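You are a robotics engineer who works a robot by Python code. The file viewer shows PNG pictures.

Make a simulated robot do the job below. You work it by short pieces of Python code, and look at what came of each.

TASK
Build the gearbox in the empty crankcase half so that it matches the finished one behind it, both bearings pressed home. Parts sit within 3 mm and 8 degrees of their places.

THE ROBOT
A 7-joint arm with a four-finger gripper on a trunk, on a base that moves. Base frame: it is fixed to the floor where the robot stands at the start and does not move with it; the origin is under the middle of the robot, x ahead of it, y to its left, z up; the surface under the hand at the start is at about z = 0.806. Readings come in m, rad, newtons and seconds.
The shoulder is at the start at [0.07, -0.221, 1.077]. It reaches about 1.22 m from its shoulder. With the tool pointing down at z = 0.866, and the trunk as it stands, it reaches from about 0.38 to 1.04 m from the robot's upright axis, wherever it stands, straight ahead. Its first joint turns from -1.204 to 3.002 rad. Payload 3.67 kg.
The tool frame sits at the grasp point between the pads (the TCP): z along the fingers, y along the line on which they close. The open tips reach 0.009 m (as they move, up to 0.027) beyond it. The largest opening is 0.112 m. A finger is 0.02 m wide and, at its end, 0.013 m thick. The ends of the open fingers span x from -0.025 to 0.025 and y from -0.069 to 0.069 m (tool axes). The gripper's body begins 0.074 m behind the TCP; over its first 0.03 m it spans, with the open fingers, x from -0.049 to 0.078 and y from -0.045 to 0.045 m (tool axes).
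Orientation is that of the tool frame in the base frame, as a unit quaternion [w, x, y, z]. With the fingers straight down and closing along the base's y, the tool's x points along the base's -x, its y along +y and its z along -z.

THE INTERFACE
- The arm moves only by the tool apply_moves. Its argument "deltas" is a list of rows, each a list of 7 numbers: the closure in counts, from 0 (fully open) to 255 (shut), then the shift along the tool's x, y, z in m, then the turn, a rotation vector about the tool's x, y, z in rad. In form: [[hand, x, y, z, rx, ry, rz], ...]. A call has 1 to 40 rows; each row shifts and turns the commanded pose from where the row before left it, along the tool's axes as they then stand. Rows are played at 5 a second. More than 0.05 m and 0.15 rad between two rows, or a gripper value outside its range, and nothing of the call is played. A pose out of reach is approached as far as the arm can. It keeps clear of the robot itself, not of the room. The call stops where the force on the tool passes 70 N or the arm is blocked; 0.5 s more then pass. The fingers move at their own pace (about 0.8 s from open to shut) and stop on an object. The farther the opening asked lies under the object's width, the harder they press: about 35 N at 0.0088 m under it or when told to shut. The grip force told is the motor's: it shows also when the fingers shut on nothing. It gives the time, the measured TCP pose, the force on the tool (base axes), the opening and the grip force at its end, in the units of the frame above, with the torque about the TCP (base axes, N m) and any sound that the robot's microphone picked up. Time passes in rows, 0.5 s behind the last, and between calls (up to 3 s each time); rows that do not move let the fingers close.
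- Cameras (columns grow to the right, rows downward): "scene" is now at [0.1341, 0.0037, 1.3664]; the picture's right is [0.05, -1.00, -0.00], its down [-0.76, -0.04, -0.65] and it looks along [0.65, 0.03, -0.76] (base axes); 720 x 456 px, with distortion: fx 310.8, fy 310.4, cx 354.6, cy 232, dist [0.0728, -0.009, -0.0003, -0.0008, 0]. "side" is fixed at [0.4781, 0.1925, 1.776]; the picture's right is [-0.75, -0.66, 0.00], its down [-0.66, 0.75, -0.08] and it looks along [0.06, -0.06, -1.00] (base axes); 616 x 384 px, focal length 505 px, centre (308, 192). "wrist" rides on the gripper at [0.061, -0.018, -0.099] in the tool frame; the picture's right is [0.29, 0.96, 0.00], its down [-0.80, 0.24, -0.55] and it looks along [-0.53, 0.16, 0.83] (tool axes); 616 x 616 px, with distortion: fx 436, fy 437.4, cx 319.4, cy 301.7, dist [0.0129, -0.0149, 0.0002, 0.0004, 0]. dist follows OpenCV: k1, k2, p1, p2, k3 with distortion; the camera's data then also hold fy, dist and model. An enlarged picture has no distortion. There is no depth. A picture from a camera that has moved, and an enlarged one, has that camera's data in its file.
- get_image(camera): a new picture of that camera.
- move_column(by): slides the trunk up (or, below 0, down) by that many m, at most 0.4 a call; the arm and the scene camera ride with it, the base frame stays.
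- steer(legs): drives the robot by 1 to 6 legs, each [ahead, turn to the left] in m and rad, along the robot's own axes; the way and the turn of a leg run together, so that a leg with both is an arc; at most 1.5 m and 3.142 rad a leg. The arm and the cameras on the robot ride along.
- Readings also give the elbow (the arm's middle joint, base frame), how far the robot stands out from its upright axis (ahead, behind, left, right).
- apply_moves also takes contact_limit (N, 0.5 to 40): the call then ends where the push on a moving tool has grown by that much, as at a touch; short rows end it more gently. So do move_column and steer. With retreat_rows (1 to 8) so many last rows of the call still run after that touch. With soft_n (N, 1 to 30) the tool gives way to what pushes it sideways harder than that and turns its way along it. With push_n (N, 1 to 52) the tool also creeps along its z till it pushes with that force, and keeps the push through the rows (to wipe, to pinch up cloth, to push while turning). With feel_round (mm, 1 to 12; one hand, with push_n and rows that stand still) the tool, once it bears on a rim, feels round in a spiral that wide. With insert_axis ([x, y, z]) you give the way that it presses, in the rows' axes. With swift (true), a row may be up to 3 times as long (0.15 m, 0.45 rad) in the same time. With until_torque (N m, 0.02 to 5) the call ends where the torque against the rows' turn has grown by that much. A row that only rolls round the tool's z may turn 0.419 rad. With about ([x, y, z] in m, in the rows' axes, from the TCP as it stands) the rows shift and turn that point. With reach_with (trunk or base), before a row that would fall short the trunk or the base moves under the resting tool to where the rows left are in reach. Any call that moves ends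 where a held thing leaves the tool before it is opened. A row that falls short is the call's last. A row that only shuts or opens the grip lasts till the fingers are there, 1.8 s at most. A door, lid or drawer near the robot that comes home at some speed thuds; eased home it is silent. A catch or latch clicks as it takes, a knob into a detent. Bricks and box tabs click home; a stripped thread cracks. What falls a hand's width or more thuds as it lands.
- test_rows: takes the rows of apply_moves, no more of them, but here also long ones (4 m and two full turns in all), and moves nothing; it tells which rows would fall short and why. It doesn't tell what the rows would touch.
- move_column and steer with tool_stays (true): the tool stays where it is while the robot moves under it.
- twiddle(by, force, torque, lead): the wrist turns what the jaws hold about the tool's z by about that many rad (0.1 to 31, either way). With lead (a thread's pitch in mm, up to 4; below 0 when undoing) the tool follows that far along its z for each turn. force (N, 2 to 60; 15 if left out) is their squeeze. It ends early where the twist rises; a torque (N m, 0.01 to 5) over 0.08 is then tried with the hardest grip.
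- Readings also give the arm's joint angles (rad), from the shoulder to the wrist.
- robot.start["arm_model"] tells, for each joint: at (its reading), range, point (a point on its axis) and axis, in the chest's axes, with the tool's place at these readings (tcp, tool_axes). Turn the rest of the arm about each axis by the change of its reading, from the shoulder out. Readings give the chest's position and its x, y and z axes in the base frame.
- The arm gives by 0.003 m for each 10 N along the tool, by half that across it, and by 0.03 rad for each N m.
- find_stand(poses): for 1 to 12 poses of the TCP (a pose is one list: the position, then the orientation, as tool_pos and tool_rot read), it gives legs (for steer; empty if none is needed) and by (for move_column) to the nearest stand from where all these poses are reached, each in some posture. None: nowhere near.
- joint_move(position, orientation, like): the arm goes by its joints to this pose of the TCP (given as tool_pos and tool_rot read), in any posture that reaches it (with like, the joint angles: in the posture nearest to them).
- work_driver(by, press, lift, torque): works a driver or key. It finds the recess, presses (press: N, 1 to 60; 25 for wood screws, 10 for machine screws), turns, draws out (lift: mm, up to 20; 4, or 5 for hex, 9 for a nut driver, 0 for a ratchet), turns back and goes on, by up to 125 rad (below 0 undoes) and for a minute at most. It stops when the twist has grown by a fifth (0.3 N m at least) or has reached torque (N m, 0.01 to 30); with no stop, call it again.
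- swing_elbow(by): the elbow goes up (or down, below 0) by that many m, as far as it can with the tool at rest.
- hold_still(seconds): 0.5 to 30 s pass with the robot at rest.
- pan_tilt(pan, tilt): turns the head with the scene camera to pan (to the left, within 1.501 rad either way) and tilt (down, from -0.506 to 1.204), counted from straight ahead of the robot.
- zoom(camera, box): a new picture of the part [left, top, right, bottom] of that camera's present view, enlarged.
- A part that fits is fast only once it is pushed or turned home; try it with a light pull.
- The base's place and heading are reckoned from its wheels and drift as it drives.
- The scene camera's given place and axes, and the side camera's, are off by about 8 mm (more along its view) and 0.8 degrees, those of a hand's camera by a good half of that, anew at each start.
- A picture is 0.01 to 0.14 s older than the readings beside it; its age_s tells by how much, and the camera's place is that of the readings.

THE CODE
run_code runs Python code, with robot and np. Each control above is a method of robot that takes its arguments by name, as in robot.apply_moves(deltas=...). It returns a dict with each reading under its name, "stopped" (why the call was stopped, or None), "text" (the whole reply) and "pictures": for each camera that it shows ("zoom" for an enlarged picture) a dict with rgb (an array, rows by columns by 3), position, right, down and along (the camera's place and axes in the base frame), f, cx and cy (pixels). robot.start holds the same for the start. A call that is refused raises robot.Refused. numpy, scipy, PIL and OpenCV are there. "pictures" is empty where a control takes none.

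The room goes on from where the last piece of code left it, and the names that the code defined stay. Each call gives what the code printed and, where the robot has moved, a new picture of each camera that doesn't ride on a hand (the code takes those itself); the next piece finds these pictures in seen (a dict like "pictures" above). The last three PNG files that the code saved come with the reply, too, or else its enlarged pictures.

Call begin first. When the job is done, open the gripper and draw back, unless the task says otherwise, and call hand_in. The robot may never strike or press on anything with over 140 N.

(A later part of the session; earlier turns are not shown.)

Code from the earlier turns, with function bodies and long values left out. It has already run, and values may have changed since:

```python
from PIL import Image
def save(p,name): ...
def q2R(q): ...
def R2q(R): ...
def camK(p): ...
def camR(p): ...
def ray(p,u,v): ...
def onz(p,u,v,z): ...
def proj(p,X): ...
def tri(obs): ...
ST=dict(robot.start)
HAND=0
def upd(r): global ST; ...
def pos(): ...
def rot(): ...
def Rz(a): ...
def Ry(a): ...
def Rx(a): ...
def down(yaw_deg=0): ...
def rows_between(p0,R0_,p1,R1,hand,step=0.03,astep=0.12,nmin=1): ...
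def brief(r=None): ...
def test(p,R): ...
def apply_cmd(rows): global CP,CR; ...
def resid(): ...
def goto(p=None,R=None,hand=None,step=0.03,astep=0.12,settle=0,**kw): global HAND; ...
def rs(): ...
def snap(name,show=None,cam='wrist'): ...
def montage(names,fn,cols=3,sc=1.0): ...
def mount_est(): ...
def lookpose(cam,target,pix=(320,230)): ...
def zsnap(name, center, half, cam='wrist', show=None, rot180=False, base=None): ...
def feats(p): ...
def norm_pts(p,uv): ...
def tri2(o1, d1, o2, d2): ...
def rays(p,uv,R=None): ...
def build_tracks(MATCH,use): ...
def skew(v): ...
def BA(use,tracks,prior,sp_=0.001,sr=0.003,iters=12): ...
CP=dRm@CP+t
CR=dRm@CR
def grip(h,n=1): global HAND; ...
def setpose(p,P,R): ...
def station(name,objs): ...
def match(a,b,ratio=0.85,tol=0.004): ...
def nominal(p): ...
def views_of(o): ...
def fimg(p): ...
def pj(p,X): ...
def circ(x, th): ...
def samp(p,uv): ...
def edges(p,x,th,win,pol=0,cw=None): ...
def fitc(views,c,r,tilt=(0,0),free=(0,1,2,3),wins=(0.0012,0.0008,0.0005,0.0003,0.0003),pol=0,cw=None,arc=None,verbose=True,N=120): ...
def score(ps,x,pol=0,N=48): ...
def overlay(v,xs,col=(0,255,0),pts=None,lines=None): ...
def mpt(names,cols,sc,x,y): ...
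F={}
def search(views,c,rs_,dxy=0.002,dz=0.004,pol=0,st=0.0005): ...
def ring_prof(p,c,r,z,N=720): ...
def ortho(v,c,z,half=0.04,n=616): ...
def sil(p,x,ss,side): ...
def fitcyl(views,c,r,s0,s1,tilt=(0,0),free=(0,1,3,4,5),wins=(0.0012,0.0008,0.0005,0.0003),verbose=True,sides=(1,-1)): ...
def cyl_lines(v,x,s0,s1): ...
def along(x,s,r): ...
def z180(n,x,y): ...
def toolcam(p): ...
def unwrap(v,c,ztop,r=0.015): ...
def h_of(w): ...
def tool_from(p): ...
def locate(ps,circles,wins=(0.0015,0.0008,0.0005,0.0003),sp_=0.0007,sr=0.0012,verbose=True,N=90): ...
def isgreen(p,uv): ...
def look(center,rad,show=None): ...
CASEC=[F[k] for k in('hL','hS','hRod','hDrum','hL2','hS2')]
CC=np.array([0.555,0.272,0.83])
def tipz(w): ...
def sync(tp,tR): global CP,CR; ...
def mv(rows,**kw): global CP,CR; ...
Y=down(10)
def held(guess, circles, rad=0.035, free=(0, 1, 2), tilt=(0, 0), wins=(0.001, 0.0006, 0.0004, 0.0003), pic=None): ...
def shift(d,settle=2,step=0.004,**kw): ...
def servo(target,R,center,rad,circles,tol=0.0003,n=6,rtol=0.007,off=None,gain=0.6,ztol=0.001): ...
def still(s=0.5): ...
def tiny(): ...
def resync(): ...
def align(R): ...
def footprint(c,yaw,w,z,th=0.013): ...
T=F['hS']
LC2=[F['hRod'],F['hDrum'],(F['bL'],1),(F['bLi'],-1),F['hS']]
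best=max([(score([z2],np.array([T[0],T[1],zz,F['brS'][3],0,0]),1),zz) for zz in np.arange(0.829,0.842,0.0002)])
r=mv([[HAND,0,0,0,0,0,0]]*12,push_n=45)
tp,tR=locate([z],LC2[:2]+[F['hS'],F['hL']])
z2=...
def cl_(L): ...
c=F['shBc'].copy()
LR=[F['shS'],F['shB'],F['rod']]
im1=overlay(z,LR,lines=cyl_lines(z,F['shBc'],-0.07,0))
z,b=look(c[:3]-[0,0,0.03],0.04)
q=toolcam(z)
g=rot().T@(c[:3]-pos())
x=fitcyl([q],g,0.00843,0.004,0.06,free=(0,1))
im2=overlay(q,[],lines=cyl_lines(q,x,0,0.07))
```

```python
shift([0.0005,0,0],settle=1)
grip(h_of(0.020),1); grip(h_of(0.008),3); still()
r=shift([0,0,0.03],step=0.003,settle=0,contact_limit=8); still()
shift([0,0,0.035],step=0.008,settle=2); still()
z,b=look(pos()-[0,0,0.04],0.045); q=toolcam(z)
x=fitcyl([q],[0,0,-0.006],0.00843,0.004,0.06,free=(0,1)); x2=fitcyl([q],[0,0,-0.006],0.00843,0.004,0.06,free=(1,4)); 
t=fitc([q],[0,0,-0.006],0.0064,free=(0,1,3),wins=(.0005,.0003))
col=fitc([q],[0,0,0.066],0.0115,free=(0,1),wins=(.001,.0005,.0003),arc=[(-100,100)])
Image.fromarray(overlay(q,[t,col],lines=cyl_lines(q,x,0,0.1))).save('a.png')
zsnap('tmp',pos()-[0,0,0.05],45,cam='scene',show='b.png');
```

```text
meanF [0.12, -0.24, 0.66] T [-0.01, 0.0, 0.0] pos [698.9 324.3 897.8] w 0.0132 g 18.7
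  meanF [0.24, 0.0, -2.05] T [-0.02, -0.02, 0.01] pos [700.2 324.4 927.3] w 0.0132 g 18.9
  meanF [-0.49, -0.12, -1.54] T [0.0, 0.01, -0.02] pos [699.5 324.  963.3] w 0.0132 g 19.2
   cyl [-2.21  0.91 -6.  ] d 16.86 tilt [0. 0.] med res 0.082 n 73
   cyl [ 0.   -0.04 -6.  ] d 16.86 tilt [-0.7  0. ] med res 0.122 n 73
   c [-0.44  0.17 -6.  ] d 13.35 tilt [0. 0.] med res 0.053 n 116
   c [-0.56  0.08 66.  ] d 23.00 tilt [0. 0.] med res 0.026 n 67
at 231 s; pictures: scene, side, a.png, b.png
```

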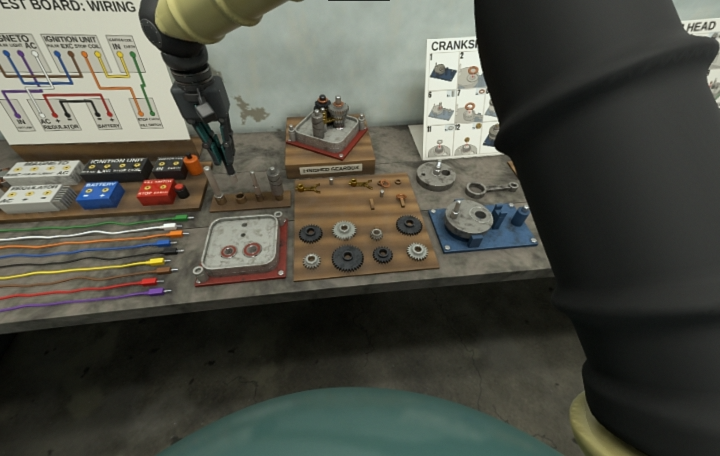

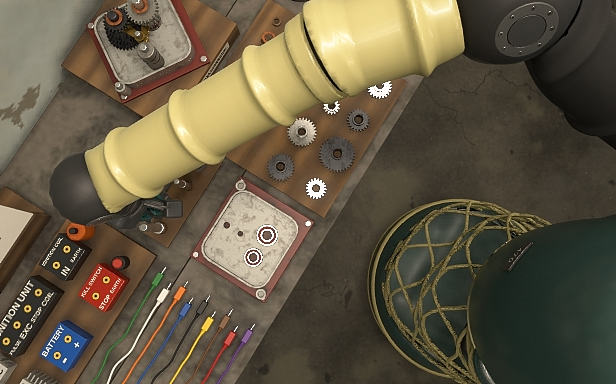

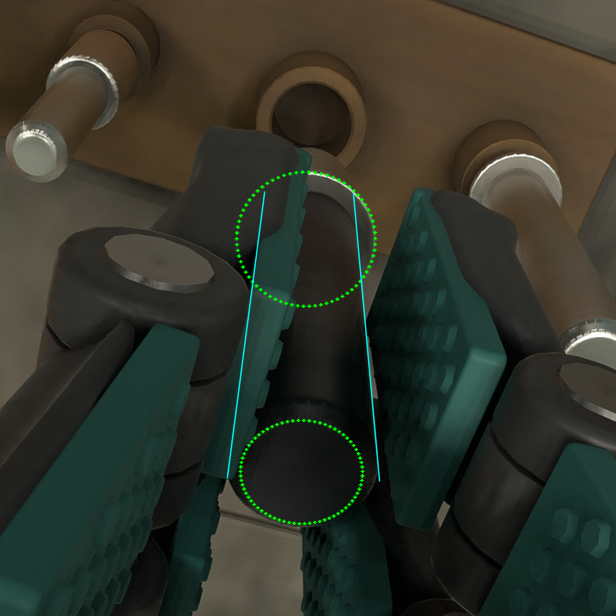

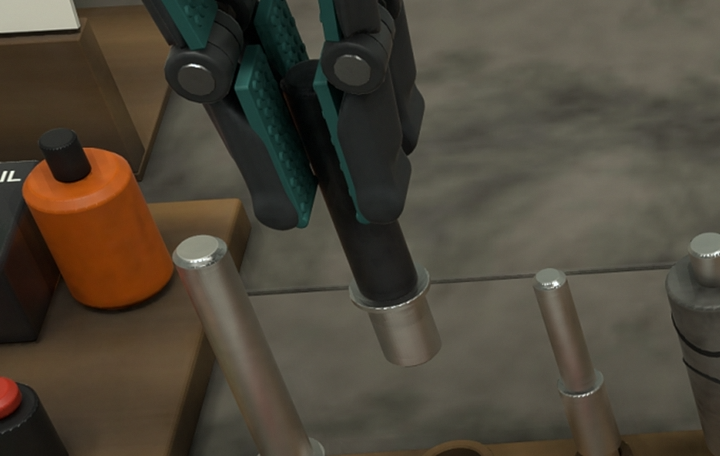

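```python
T=F['hL']; resync()
goto([0.65,0.316,0.975],Y); goto([T[0],T[1],0.96],Y); goto([T[0],T[1],0.932],step=0.008,settle=2)
LB=[(F['bL'],1),(F['bLi'],-1),(F['bS'],1),(F['bSi'],-1),F['bSb'],F['hS'],F['hL'],F['hRod'],F['hDrum']]
off=[-0.0005,0.0001,0.088]
z=servo([T[0],T[1],0.930],Y,T[:3]+[0.0,0.015,0],0.06,LB,off=off,tol=0.0005,n=5)
q=toolcam(z)
Image.fromarray(overlay(z,cl_(LB))).save('a.png')
zsnap('tmp',T[:3]+[0,0,0.015],30,cam='scene',show='b.png');
```

```text
servo err mm [-0.88  0.56 -1.15] mrad [-0.3  1.6  0.9] | vs reading [ 0.1 -0.6 -0.2]
  servo err mm [ 0.51 -0.24  0.06] mrad [0.8 1.2 1.3] | vs reading [-1.2 -0.7 -0.4]
  servo err mm [ 0.31 -0.27 -0.2 ] mrad [0.9 1.3 1.2] | vs reading [-1.1 -0.8 -0.5]
at 237 s; pictures: scene, side, a.png, b.png
```

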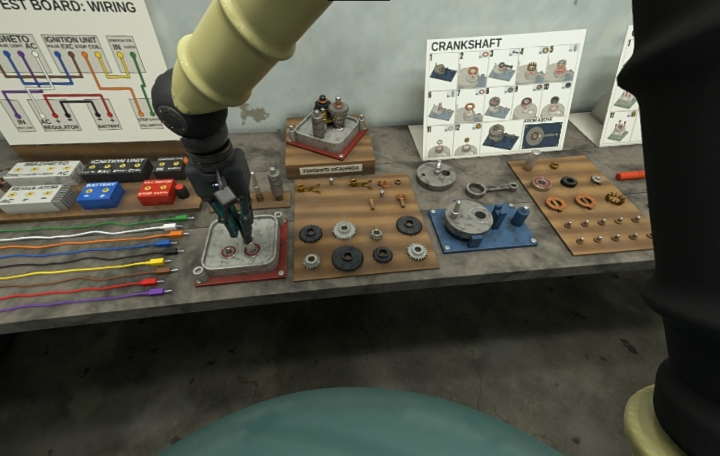

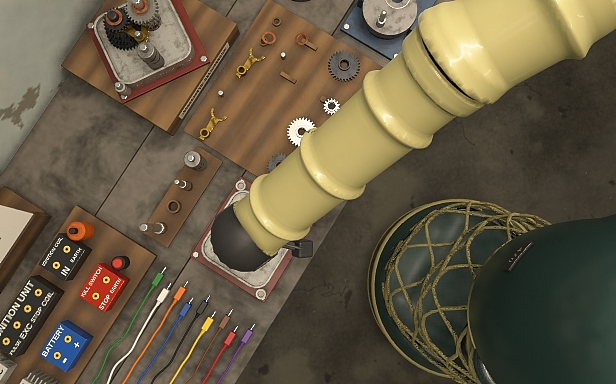

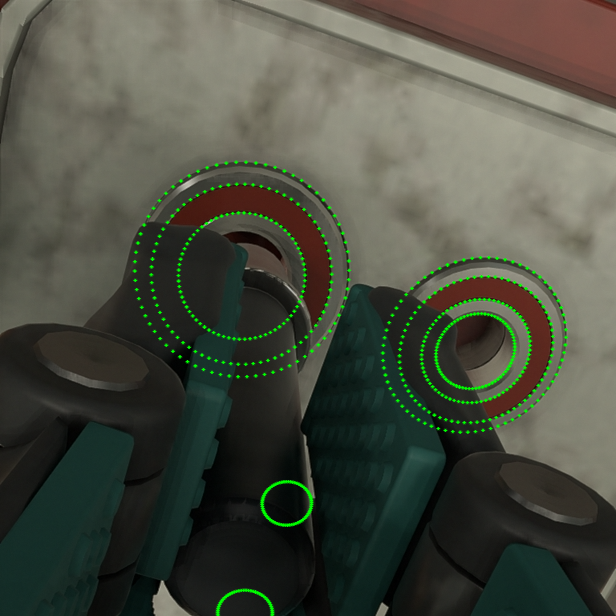

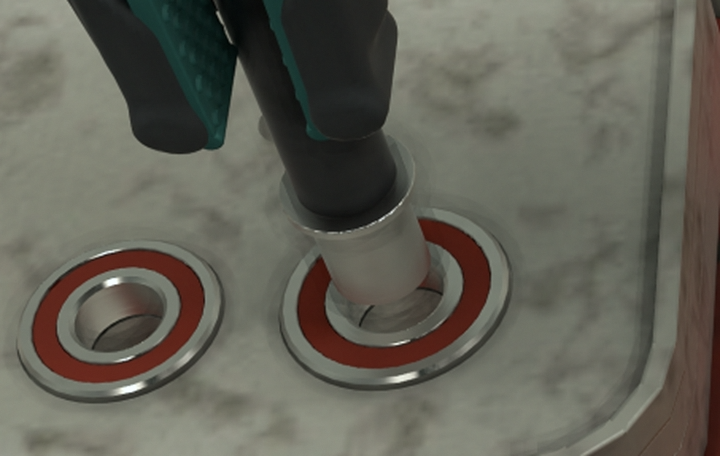

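```python
r=goto([CP[0],CP[1],0.896],step=0.001,contact_limit=6); still()
z,b=look(T[:3]+[0.0,0.015,0],0.06); tp,tR=locate([z],LB)
Image.fromarray(overlay(z,cl_(LB))).resize((400,400)).save('a.png')
zsnap('tmp',T[:3]+[0,0,0.015],30,cam='scene',show='b.png');
```

```text
EXTRA: ["stopped in row 34: the force on the tool changed by as much as was asked; the commanded pose now lies on the row's line, as far along as the tool got"]
  meanF [-0.18, -0.01, -1.35] T [-0.02, 0.0, -0.02] pos [530.4 246.5 900.3] w 0.0132 g 18.8
  loc: corr mm [-0.69  0.33  0.33] mrad [0.2 0.3 0.3] inl 233 / 378 | tool [529.27 246.45 900.55] cmd [530.3 246.4 900.2] rot err [ 1.   0.  -0.2]
at 244 s; pictures: scene, side, a.png, b.png
```

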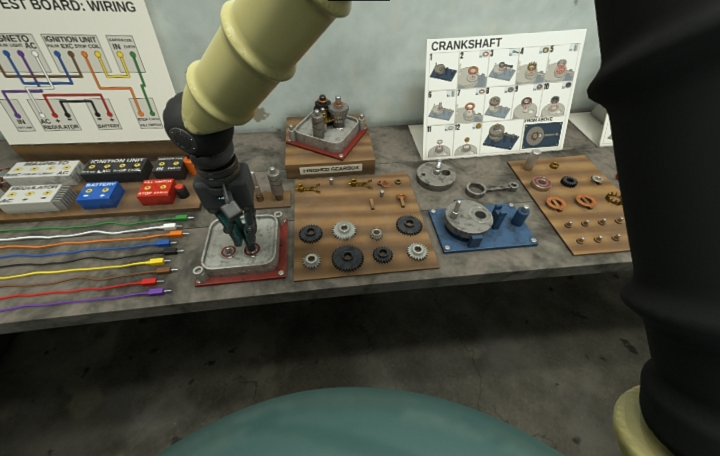

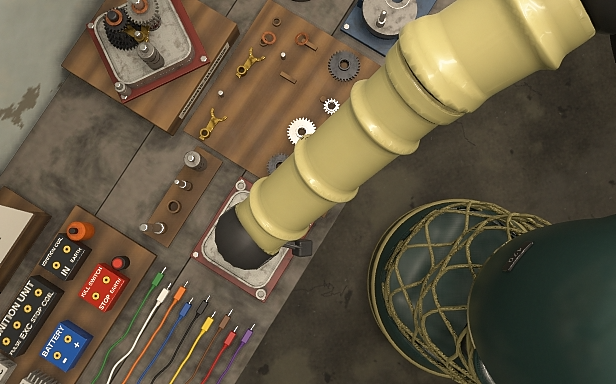

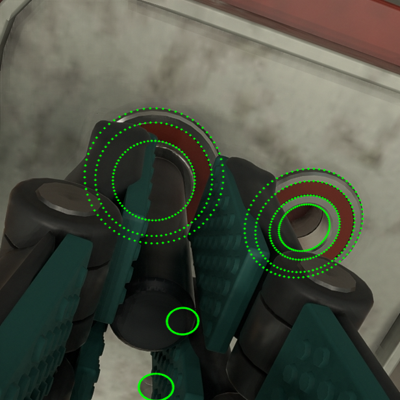

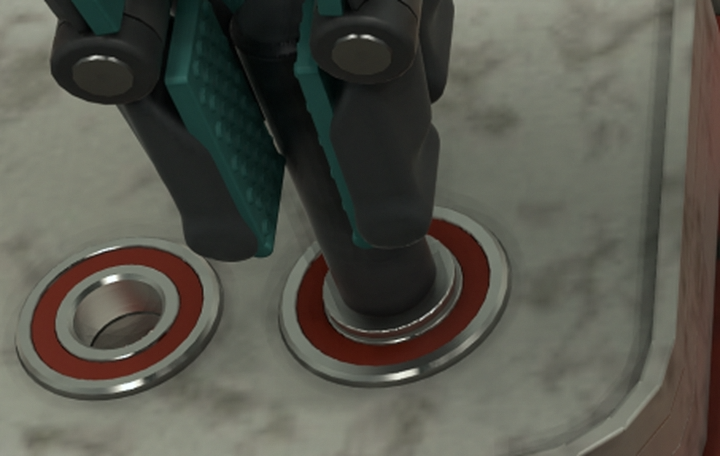

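```python
def push(n=10,rows=5):
    r=mv([[HAND,0,0,0,0,0,0]]*rows,push_n=n); print('  push',r.get('mean force'),'pos',np.round(pos()*1000,1))
    return r
def unload(n=10):
    shift([0,0,0.0003*n*0.9],settle=1); resync()
push(10); unload(10); still()
grip(h_of(0.03),3); shift([0,0,0.05],step=0.008,settle=1); resync(); grip(h_of(0.045),1)
z,b=look(T[:3]+[0.0,0.015,0.02],0.07); tp,tR=locate([z],LB); sync(tp,tR)
F['tB']=fitc([z],[T[0],T[1],0.9065],0.0066,free=(2,),wins=(.0008,.0005,.0003)); fitcyl([z],F['tB'][:3],0.00843,-0.065,-0.004,free=(0,1))
im0=overlay(z,[F['tB']]+cl_(LB),lines=cyl_lines(z,np.r_[F['tB'][:3],0.00843,0,0],-0.07,0))
c=F['shSc'].copy()
goto([CP[0],CP[1],0.99],Y); goto([c[0],c[1],0.99],Y,hand=h_of(0.04)); goto([c[0],c[1],0.955],Y,step=0.01,settle=2)
LR=[F['shS'],F['rod']]
z=servo([c[0],c[1],0.955],Y,c[:3]-[0,0.01,0],0.04,LR,tol=0.0006,n=3)
im1=overlay(z,LR,lines=cyl_lines(z,F['shSc'],-0.07,0))
grip(h_of(0.030),1)
goto([CP[0],CP[1],0.908],step=0.008,settle=2,contact_limit=3); brief()
z,b=look(c[:3]-[0,0,0.03],0.04); q=toolcam(z); g=rot().T@(c[:3]-pos()); print(g)
x=fitcyl([q],g,0.00746,0.004,0.06,free=(0,1)); t=fitc([q],g,0.0055,free=(0,1),wins=(.001,.0005,.0003)); im2=overlay(q,[t],lines=cyl_lines(q,x,0,0.07))
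montage([im0,im1,im2],'a.png',3,0.7)
```

```text
push [-0.35, -1.82, 7.04] pos [530.1 246.4 900. ]
  meanF [0.15, -2.07, 3.36] T [-0.09, -0.04, 0.03] pos [530.2 246.7 900. ] w 0.0132 g 19.2
  loc: corr mm [ 0.49 -0.22  0.91] mrad [ 0.  -0.7 -0. ] inl 476 / 695 | tool [528.07 246.69 949.17] cmd [527.7 247.5 948. ] rot err [ 0.3 -0.9 -0.8]
   c [529.65 246.36 908.36] d 13.20 tilt [0. 0.] med res 0.144 n 70
   cyl [529.55 246.4  908.36] d 16.86 tilt [0. 0.] med res 0.132 n 80
  servo err mm [ 0.55 -0.46  0.56] mrad [-0.8  1.8  0.9] | vs reading [-1.6 -0.2 -0.5]
  servo err mm [ 0.28 -0.55  0.71] mrad [-1.   1.7  0.9] | vs reading [-1.6 -0.  -0.5]
  servo err mm [-0.49 -0.53  0.3 ] mrad [-1.   1.7  1.8] | vs reading [-0.5 -1.5  0.8]
pos [0.6925 0.3719 0.9081] z_ax [ 0.002  0.002 -1.   ] yaw 9.9 F [0.1, -0.7, 0.5] T [0.02, 0.03, 0.03] w 0.0287 g 0.2 stop None
[ 0.0017 -0.0004 -0.0062]
   cyl [ 0.51 -0.42 -6.18] d 14.92 tilt [0. 0.] med res 0.022 n 72
   c [ 0.51 -0.57 -6.18] d 11.00 tilt [0. 0.] med res 0.068 n 120
at 259 s; pictures: scene, side, a.png
```

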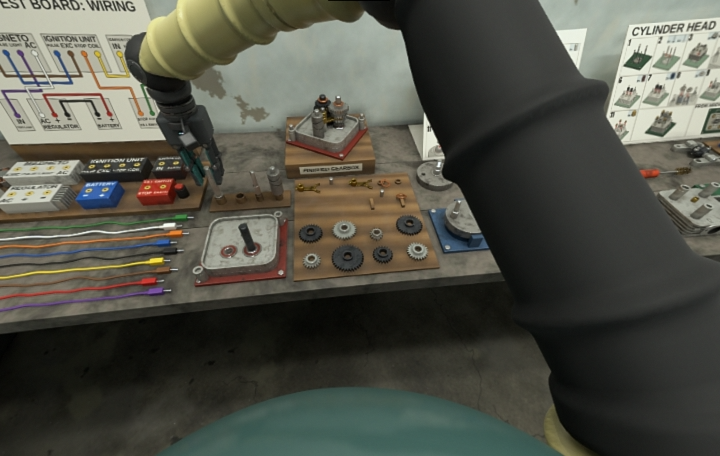

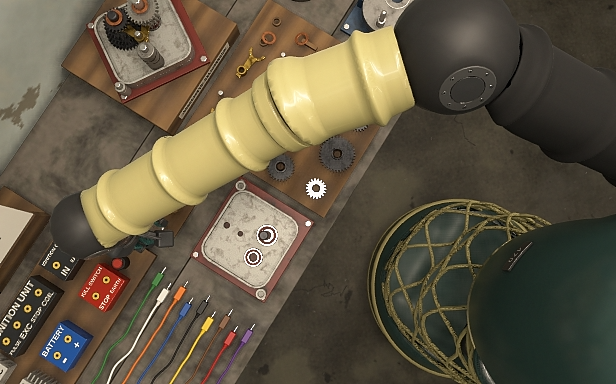

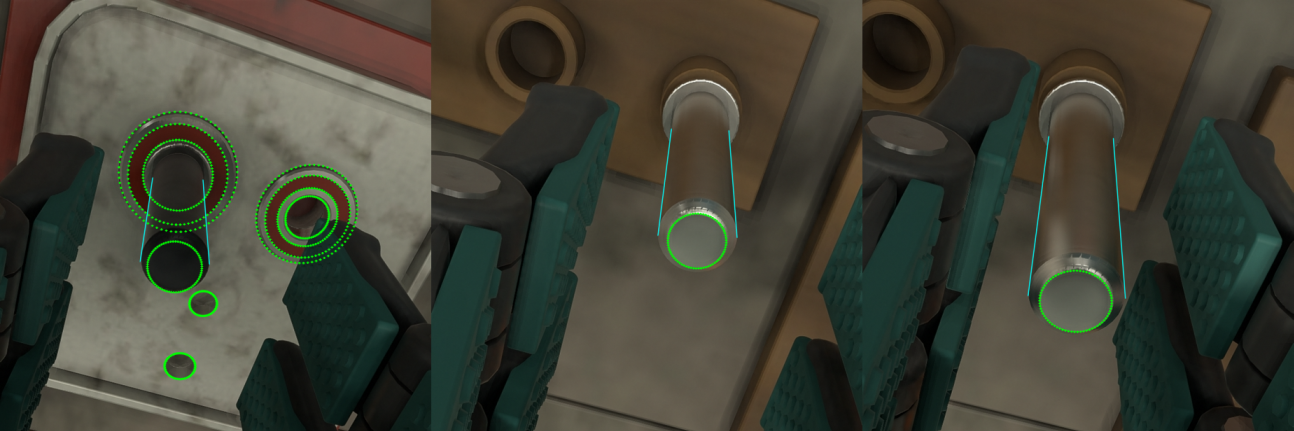

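```python
def tshift(d,**kw): return shift(CR@np.array(d,float),**kw)
tshift([0.0007,-0.0005,0],settle=1)
grip(h_of(0.018),1); grip(h_of(0.005),3); still()
r=shift([0,0,0.03],step=0.003,settle=0,contact_limit=8); assert not r['stopped']
shift([0,0,0.035],step=0.008,settle=2); still()
z,b=look(pos()-[0,0,0.04],0.045); q=toolcam(z)
t=fitc([q],[0,0,-0.0062],0.0055,free=(0,1),wins=(.0005,.0003))
col=fitc([q],[0,0,0.076],0.0105,free=(0,1),wins=(.001,.0005,.0003),arc=[(-30,100)])
im0=overlay(q,[t,col])
T=F['hS']; resync()
goto([0.64,0.36,0.985],Y); goto([T[0],T[1]+0.01,0.985],Y); goto([T[0],T[1],0.97],Y); goto([T[0],T[1],0.942],step=0.008,settle=2)
off=[-0.0004,0.0001,0.098]
LB2=[(F['bS'],1),(F['bSi'],-1),F['hS'],(F['bL'],1),F['hL']]
z=servo([T[0],T[1],0.940],Y,T[:3]+[0.0,-0.02,0],0.06,LB2,off=off,tol=0.0005,n=5)
montage([im0,overlay(z,cl_(LB2))],'a.png',2,0.7)
zsnap('tmp',T[:3]+[0,0,0.015],30,cam='scene',show='b.png');
```

```text
meanF [0.07, 0.04, -0.06] T [0.02, 0.01, -0.01] pos [691.7 370.7 908. ] w 0.0107 g 22.5
  meanF [-0.24, 0.26, -1.63] T [-0.02, 0.02, -0.01] pos [692.9 370.2 972.4] w 0.0107 g 23.0
   c [-0.48  0.01 -6.2 ] d 11.00 tilt [0. 0.] med res 0.078 n 120
   c [ 0.08 -0.03 76.  ] d 21.00 tilt [0. 0.] med res 0.078 n 94
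  servo err mm [ 0.26  0.58 -1.37] mrad [-2.   3.3 -8. ] | vs reading [-0.6 -1.2  0.3]
  servo err mm [ 0.08 -0.5   0.02] mrad [-2.6  4.2 -6.4] | vs reading [-0.9 -1.4  0.3]
  servo err mm [-0.17 -0.44 -0.26] mrad [-2.7  4.2 -6.6] | vs reading [-0.8 -1.3  0.1]
at 272 s; pictures: scene, side, a.png, b.png
```

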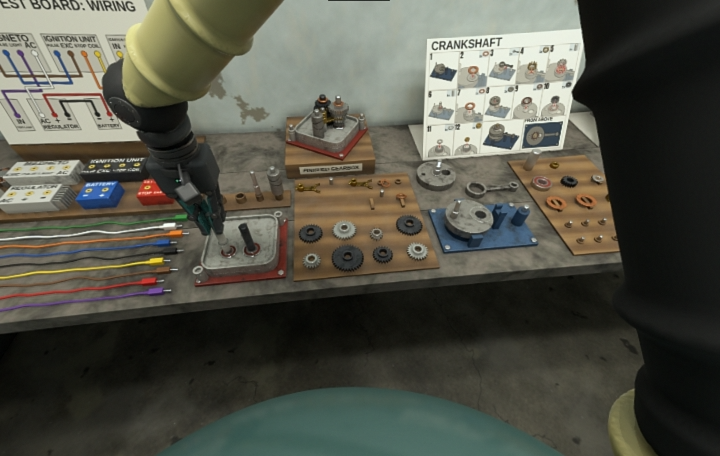

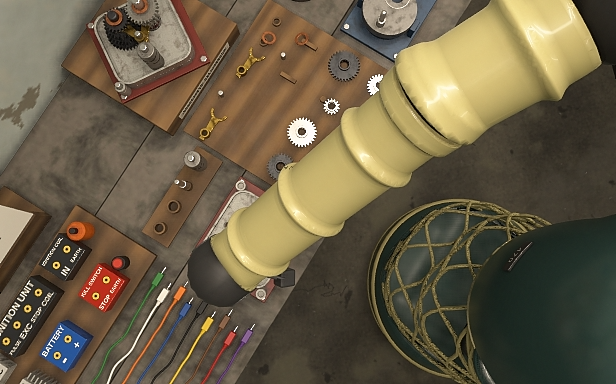

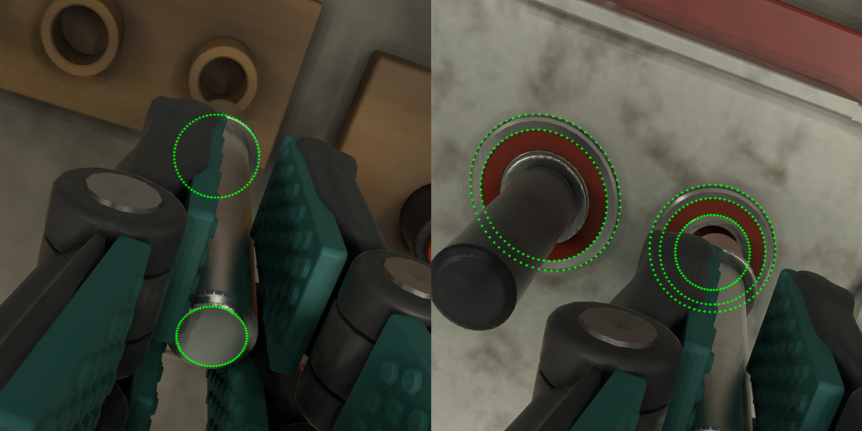

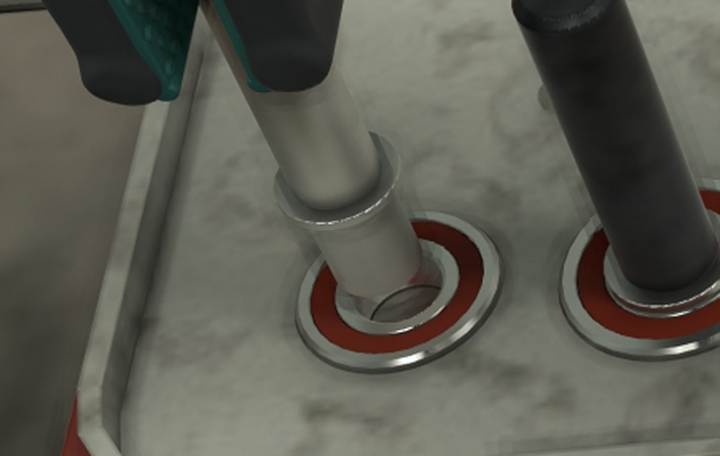

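```python
r=goto([CP[0],CP[1]-0.0002,0.906],step=0.001,contact_limit=6); still()
z,b=look(T[:3]+[0.0,-0.02,0],0.06); tp,tR=locate([z],LB2)
zsnap('tmp',T[:3]+[0,0,0.015],30,cam='scene',show='b.png');
```

```text
EXTRA: ["stopped in row 34: the force on the tool changed by as much as was asked; the commanded pose now lies on the row's line, as far along as the tool got"]
  meanF [0.41, 0.04, -0.55] T [0.02, -0.1, 0.0] pos [521.4 293.8 910.7] w 0.0107 g 22.6
  loc: corr mm [-0.03  0.17 -0.04] mrad [ 0.1 -0.   0. ] inl 160 / 279 | tool [520.43 293.31 910.57] cmd [519.1 293.8 910.9] rot err [ 0.5 -2.3  0.9]
at 280 s; pictures: scene, side, b.png
```

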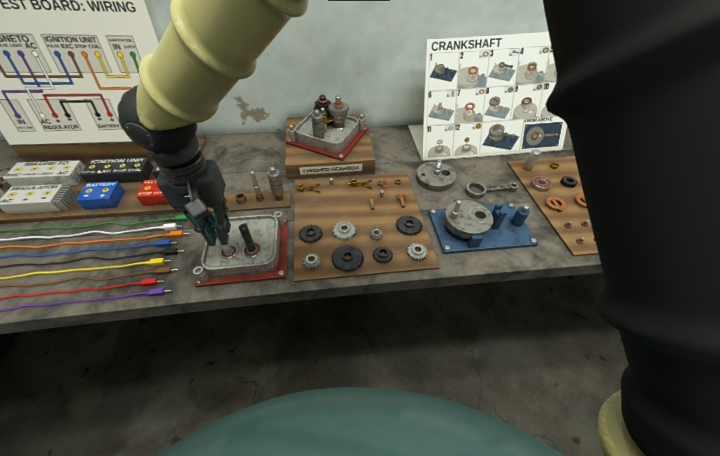

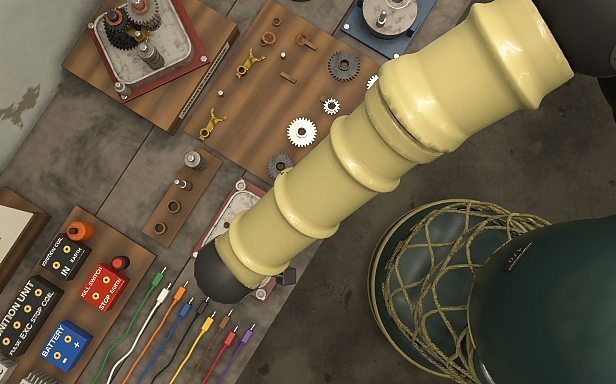

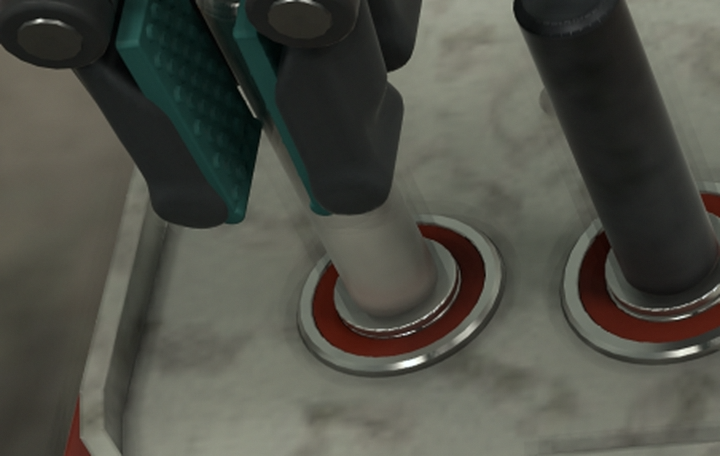

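```python
shift([0,0,-0.002],step=0.001,settle=1); still(); shift([0,0,0.0015],settle=1)
grip(h_of(0.028),3); shift([0,0,0.06],step=0.008,settle=1); resync(); grip(h_of(0.05),1)
goto([0.53,0.27,0.975],Y,settle=2)
z,b=look([0.53,0.27,0.86],0.075); tp,tR=locate([z],LB); sync(tp,tR)
F['tS']=fitc([z],[T[0],T[1],0.9168],0.0055,free=(0,1),wins=(.0008,.0005,.0003)); F['tB']=fitc([z],[*F['hL'][:2],0.9068],0.0066,free=(0,1),wins=(.0005,.0003))
im0=overlay(z,[F['tB'],F['tS']]+cl_(LB))
c=F['rodc'].copy(); cg=along(c,-0.05,0)[:3]; print(cg)
Y2=down(-80)
goto([cg[0],cg[1],0.985],Y2,hand=h_of(0.035)); goto([cg[0],cg[1],0.94],Y2,step=0.01,settle=2)
LR=[F['rod'],F['drum']]
z=servo([cg[0],cg[1],0.94],Y2,c[:3]-[0,0.02,0.0],0.05,LR,tol=0.0007,n=3,off=[-0.0004,0.0001,0.02])
im1=overlay(z,LR,lines=cyl_lines(z,F['rodc'],-0.04,0))
grip(h_of(0.026),1)
goto([CP[0],CP[1],0.866],step=0.008,settle=2,contact_limit=3); brief()
z,b=look(c[:3]-[0,0,0.03],0.04); q=toolcam(z); g=rot().T@(c[:3]-pos()); print(g)
g2=rot().T@(along(c,-0.043,0)[:3]-pos())
t=fitc([q],g,0.0033,free=(0,1),wins=(.001,.0005,.0003)); x=fitcyl([q],g2,0.007,0.003,0.022,free=(0,1));  im2=overlay(q,[t],lines=cyl_lines(q,x,0,0.025))
montage([im0,im1,im2],'a.png',3,0.7)
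```

```text
meanF [0.25, -0.17, 2.87] T [0.01, -0.02, 0.02] pos [521.7 293.7 910.6] w 0.0107 g 22.2
  loc: corr mm [-0.16  0.21 -0.11] mrad [-0.  -0.1  1.1] inl 390 / 680 | tool [530.24 268.47 976.54] cmd [530. 270. 975.] rot err [-1.2  4.2 -1.6]
   c [521.71 293.57 916.8 ] d 11.00 tilt [0. 0.] med res 0.200 n 120
   c [529.06 246.13 906.8 ] d 13.20 tilt [0. 0.] med res 0.095 n 117
[0.7073 0.2787 0.8462]
  servo err mm [ 0.21 -0.85  0.9 ] mrad [ 0.2 -0.6 -0.8] | vs reading [ 1.2  0.9 -0.3]
  servo err mm [ 0.04 -1.15 -0.08] mrad [ 0.7  0.1 -1.1] | vs reading [ 0.2 -0.1 -0.1]
  servo err mm [-0.4  -0.07  0.32] mrad [ 0.4 -1.3  0.3] | vs reading [0.1 0.  0.4]
pos [0.7062 0.2797 0.8659] z_ax [ 0.  0. -1.] yaw -80.0 F [-0.5, 0.6, 0.4] T [-0.01, 0.04, 0.02] w 0.0252 g 0.0 stop None
[-0.0011  0.0001 -0.0303]
   c [ -1.73   0.11 -30.3 ] d 6.60 tilt [0. 0.] med res 0.064 n 120
   cyl [-1.26  0.06 12.69] d 14.00 tilt [0. 0.] med res 0.016 n 80
at 297 s; pictures: scene, side, a.png
```

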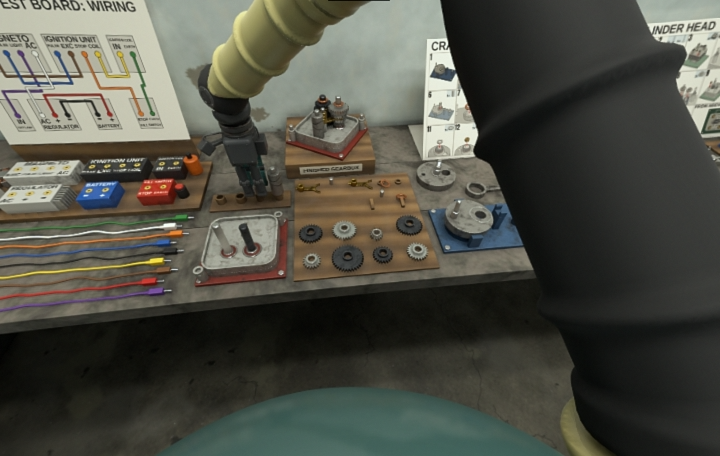

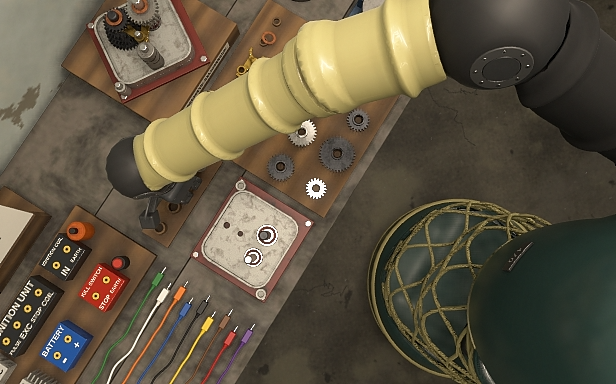

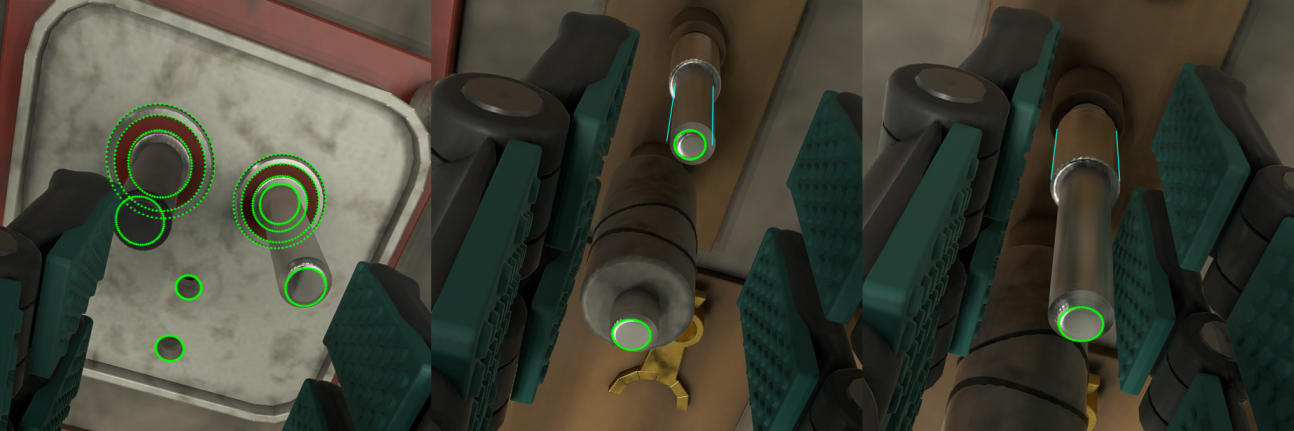

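```python
tshift([-0.0006,0,0],settle=1)
grip(h_of(0.016),1); grip(h_of(0.004),3); still()
r=shift([0,0,0.03],step=0.003,settle=0,contact_limit=8); assert not r['stopped']
shift([0,0,0.06],step=0.008,settle=2); still()
z,b=look(pos()-[0,0,0.0],0.045); q=toolcam(z)
t=fitc([q],[-0.0005,0,-0.0303],0.0033,free=(0,1),wins=(.0008,.0005,.0003))
sh=fitc([q],[-0.0005,0,0.0125],0.007,free=(0,1),wins=(.0008,.0005,.0003),arc=[(-30,60)])
im0=overlay(q,[t,sh])
T=F['hRod']; resync()
goto([0.66,0.29,0.975],Y2); goto([0.63,0.285,0.985],Y); 
zsnap('tmp',pos()-[0,0,0.03],35,cam='scene',show='b.png');
Image.fromarray(im0).resize((450,450)).save('a.png')
```

```text
meanF [-1.15, -0.43, 0.27] T [0.01, 0.07, -0.01] pos [708.  279.1 866.4] w 0.0088 g 22.3
  meanF [0.05, -0.07, -0.96] T [0.01, -0.02, 0.0] pos [708.2 279.7 955.7] w 0.0088 g 22.0
   c [ -0.82   0.69 -30.3 ] d 6.60 tilt [0. 0.] med res 0.051 n 120
   c [-1.64  0.22 12.5 ] d 14.00 tilt [0. 0.] med res 0.056 n 99
at 309 s; pictures: scene, side, b.png, a.png
```

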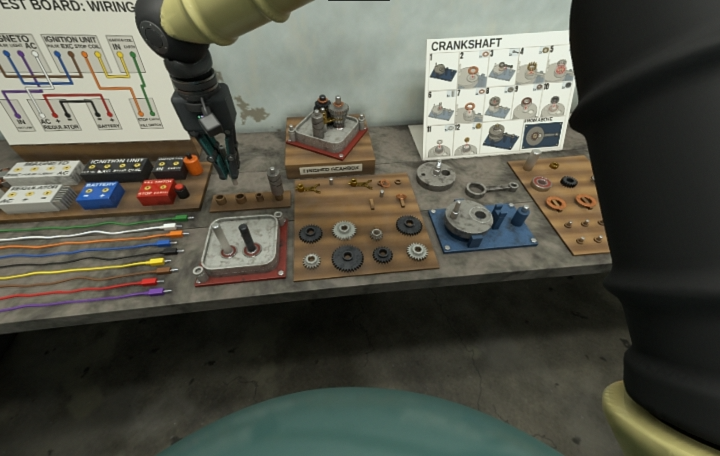

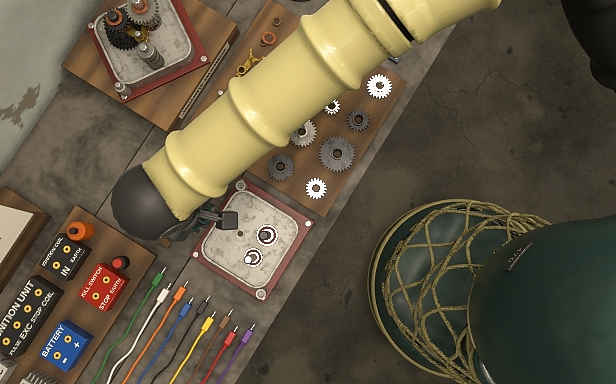

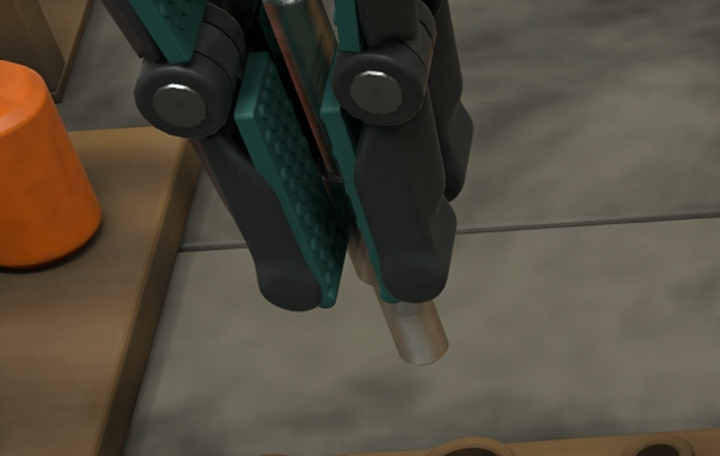

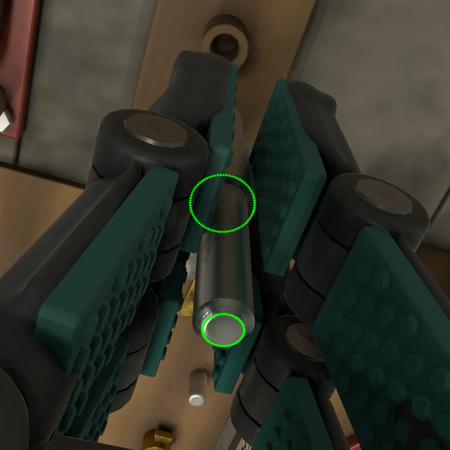

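```python
goto([T[0],T[1],0.985],Y); goto([T[0],T[1],0.894],step=0.01,settle=2)
LB3=[(F['bS'],1),F['hS'],(F['bL'],1),F['hL'],F['hRod'],F['hDrum']]
off=[-0.0003,-0.0003,0.057]
z=servo([T[0],T[1],0.893],Y,T[:3]+[-0.025,-0.005,0],0.065,LB3,off=off,tol=0.0005,n=5)
im0=overlay(z,cl_(LB3)); zs=zsnap('tmp',T[:3]+[0,0,0.01],25,cam='scene')
r=goto([CP[0],CP[1],0.864],step=0.001,contact_limit=5); still()
zs2=zsnap('tmp2',T[:3]+[0,0,0.01],25,cam='scene')
Image.fromarray(im0).resize((450,450)).save('a.png'); montage(['tmp','tmp2'],'b.png',2,0.7)
```

```text
servo err mm [ 0.56  1.66 -0.31] mrad [-0.8  0.1 -0.2] | vs reading [-0.7 -1.  -0.8]
  servo err mm [0.59 0.44 0.03] mrad [-0.1  0.  -0.2] | vs reading [ 0.2 -0.4 -0. ]
  servo err mm [0.59 0.4  0.02] mrad [-0.1  0.1 -0.3] | vs reading [ 0.2 -0.5 -0. ]
  servo err mm [ 0.4  -0.45 -0.55] mrad [-1.7 -0.6  0.1] | vs reading [ 0.1 -0.5 -0.3]
  servo err mm [-0.95 -0.48  0.16] mrad [-0.4 -0.8 -0.8] | vs reading [-1.  -0.3 -0.6]
EXTRA: ["stopped in row 10: the force on the tool changed by as much as was asked; the commanded pose now lies on the row's line, as far along as the tool got"]
  meanF [-1.11, 0.08, -0.58] T [0.01, 0.05, -0.01] pos [568.5 278.3 887. ] w 0.0088 g 22.3
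at 318 s; pictures: scene, side, a.png, b.png
```

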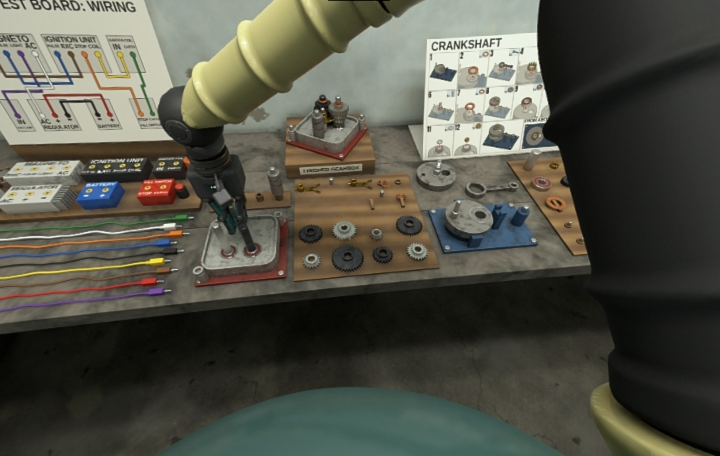

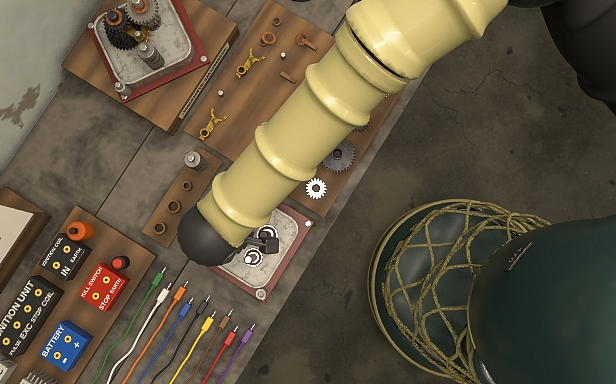

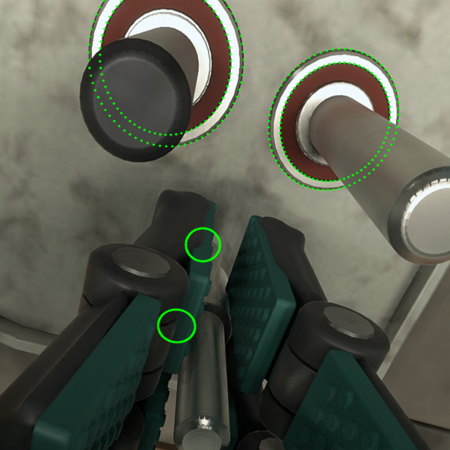

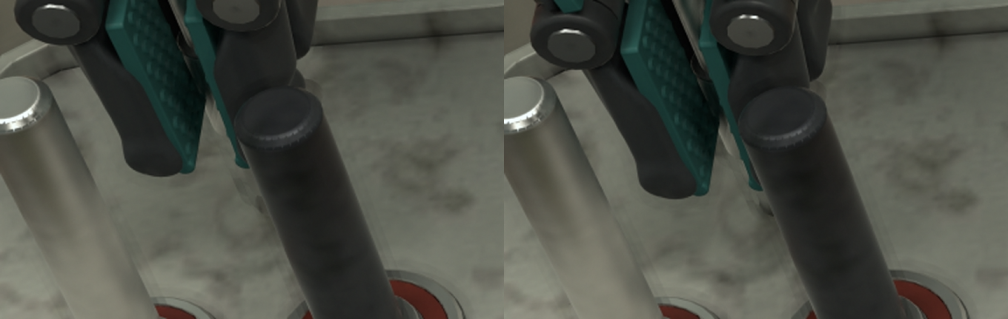

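```python
z,b=look(T[:3]+[-0.025,-0.005,0],0.065); tp,tR=locate([z],LB3); sync(tp,tR); print((tp+tR@off-T[:3])*1000)
shift([-0.0006,-0.0003,0.0005],settle=1); still()
z,b=look(T[:3]+[-0.025,-0.005,0],0.065); tp,tR=locate([z],LB3); sync(tp,tR); print((tp+tR@off-T[:3])*1000)
r=goto([CP[0],CP[1],0.864],step=0.001,contact_limit=6); still()
zs2=zsnap('tmp2',T[:3]+[0,0,0.01],25,cam='scene',show='a.png')
```

```text
loc: corr mm [ 0.71  0.2  -0.45] mrad [ 0.1 -0.3  0. ] inl 205 / 307 | tool [568.84 277.58 886.47] cmd [568.5 278.3 887. ] rot err [-0.2  1.  -0.5]
[ 0.1418 -0.01   -0.4538]
  meanF [-0.34, 0.19, -0.58] T [-0.01, -0.03, 0.04] pos [570.3 278.3 888.2] w 0.0088 g 22.5
  loc: corr mm [ 0.02  0.15 -0.74] mrad [0.  0.1 0.1] inl 214 / 300 | tool [569.1  277.5  887.07] cmd [568.24 277.28 886.97] rot err [ 1.3 -1.5  0. ]
[ 0.4894 -0.0204  0.1471]
EXTRA: ["stopped in row 24: the force on the tool changed by as much as was asked; the commanded pose now lies on the row's line, as far along as the tool got"]
  meanF [-0.28, 0.31, 0.88] T [0.0, 0.0, 0.02] pos [568.7 278.7 866.9] w 0.0088 g 21.8
at 325 s; pictures: scene, side, a.png
```

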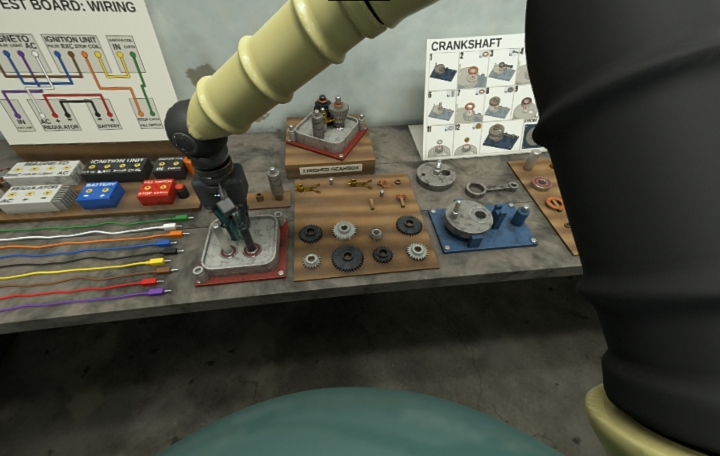

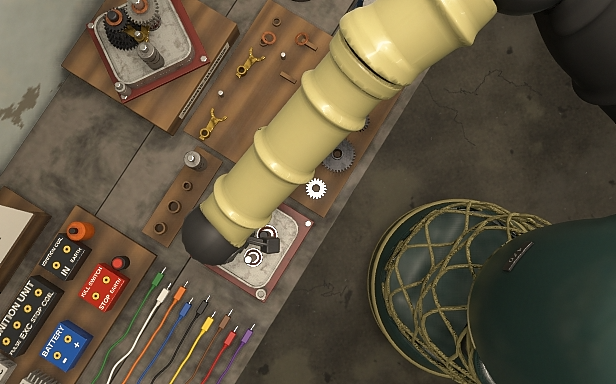

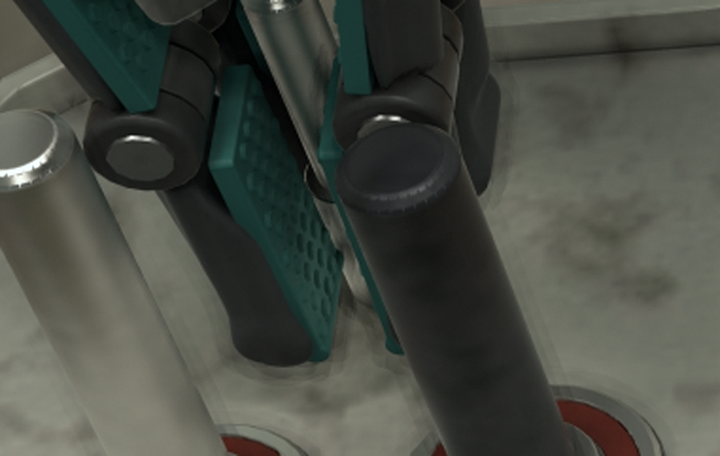

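```python
grip(h_of(0.026),3); shift([0,0,0.085],step=0.008,settle=1); resync(); grip(0,2)
ZS=[]
for p,y in(([0.53,0.27,0.985],10),([0.545,0.28,0.985],-80),([0.55,0.26,0.985],80)):
    goto(p,down(y),settle=2); z,b=look([0.54,0.272,0.865],0.07); tp,tR=locate([z],LB3); sync(tp,tR); ZS.append(z)
F['tS']=fitc(ZS,[*F['hS'][:2],0.9165],0.0055,wins=(.001,.0005,.0003)); F['tB']=fitc(ZS,[*F['hL'][:2],0.9065],0.0066,wins=(.001,.0005,.0003))
F['tR']=fitc(ZS,[*F['hRod'][:2],0.898],0.0033,wins=(.001,.0005,.0003))
F['cS']=fitcyl(ZS,F['tS'][:3],0.00746,-0.075,-0.004); F['cB']=fitcyl(ZS,F['tB'][:3],0.00843,-0.065,-0.004); F['cR']=fitcyl(ZS,F['tR'][:3],0.005,-0.038,-0.004)
montage([overlay(z,[F['tS'],F['tB'],F['tR']]) for z in ZS],'a.png',3,0.8)
```

```text
loc: corr mm [ 0.36 -0.13 -0.16] mrad [-0.2 -0.4  0.6] inl 243 / 447 | tool [529.93 270.07 983.67] cmd [530. 270. 985.] rot err [ 0.8 -0.6  0.5]
  loc: corr mm [-0.26 -0.08 -0.34] mrad [-0.   0.2  0.5] inl 274 / 461 | tool [545.56 280.81 986.19] cmd [545. 280. 985.] rot err [-0.9  5.   1.6]
  loc: corr mm [ 0.86  0.42 -0.3 ] mrad [ 0.4 -0.9  0.4] inl 245 / 466 | tool [549.58 258.74 985.19] cmd [550. 260. 985.] rot err [ 0.8 -5.6 -2.1]
   c [521.48 293.1  916.55] d 9.92 tilt [0. 0.] med res 0.087 n 332
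   c [529.62 246.54 908.24] d 14.25 tilt [0. 0.] med res 0.194 n 342
   c [569.19 277.3  897.54] d 7.15 tilt [0. 0.] med res 0.084 n 360
   cyl [521.4  293.52 916.55] d 14.94 tilt [-0.   -0.02] med res 0.025 n 237
   cyl [529.67 246.54 908.24] d 16.84 tilt [-0.08 -0.06] med res 0.058 n 240
   cyl [569.19 277.31 897.54] d 9.94 tilt [0.04 0.04] med res 0.029 n 240
at 340 s; pictures: scene, side, a.png
```

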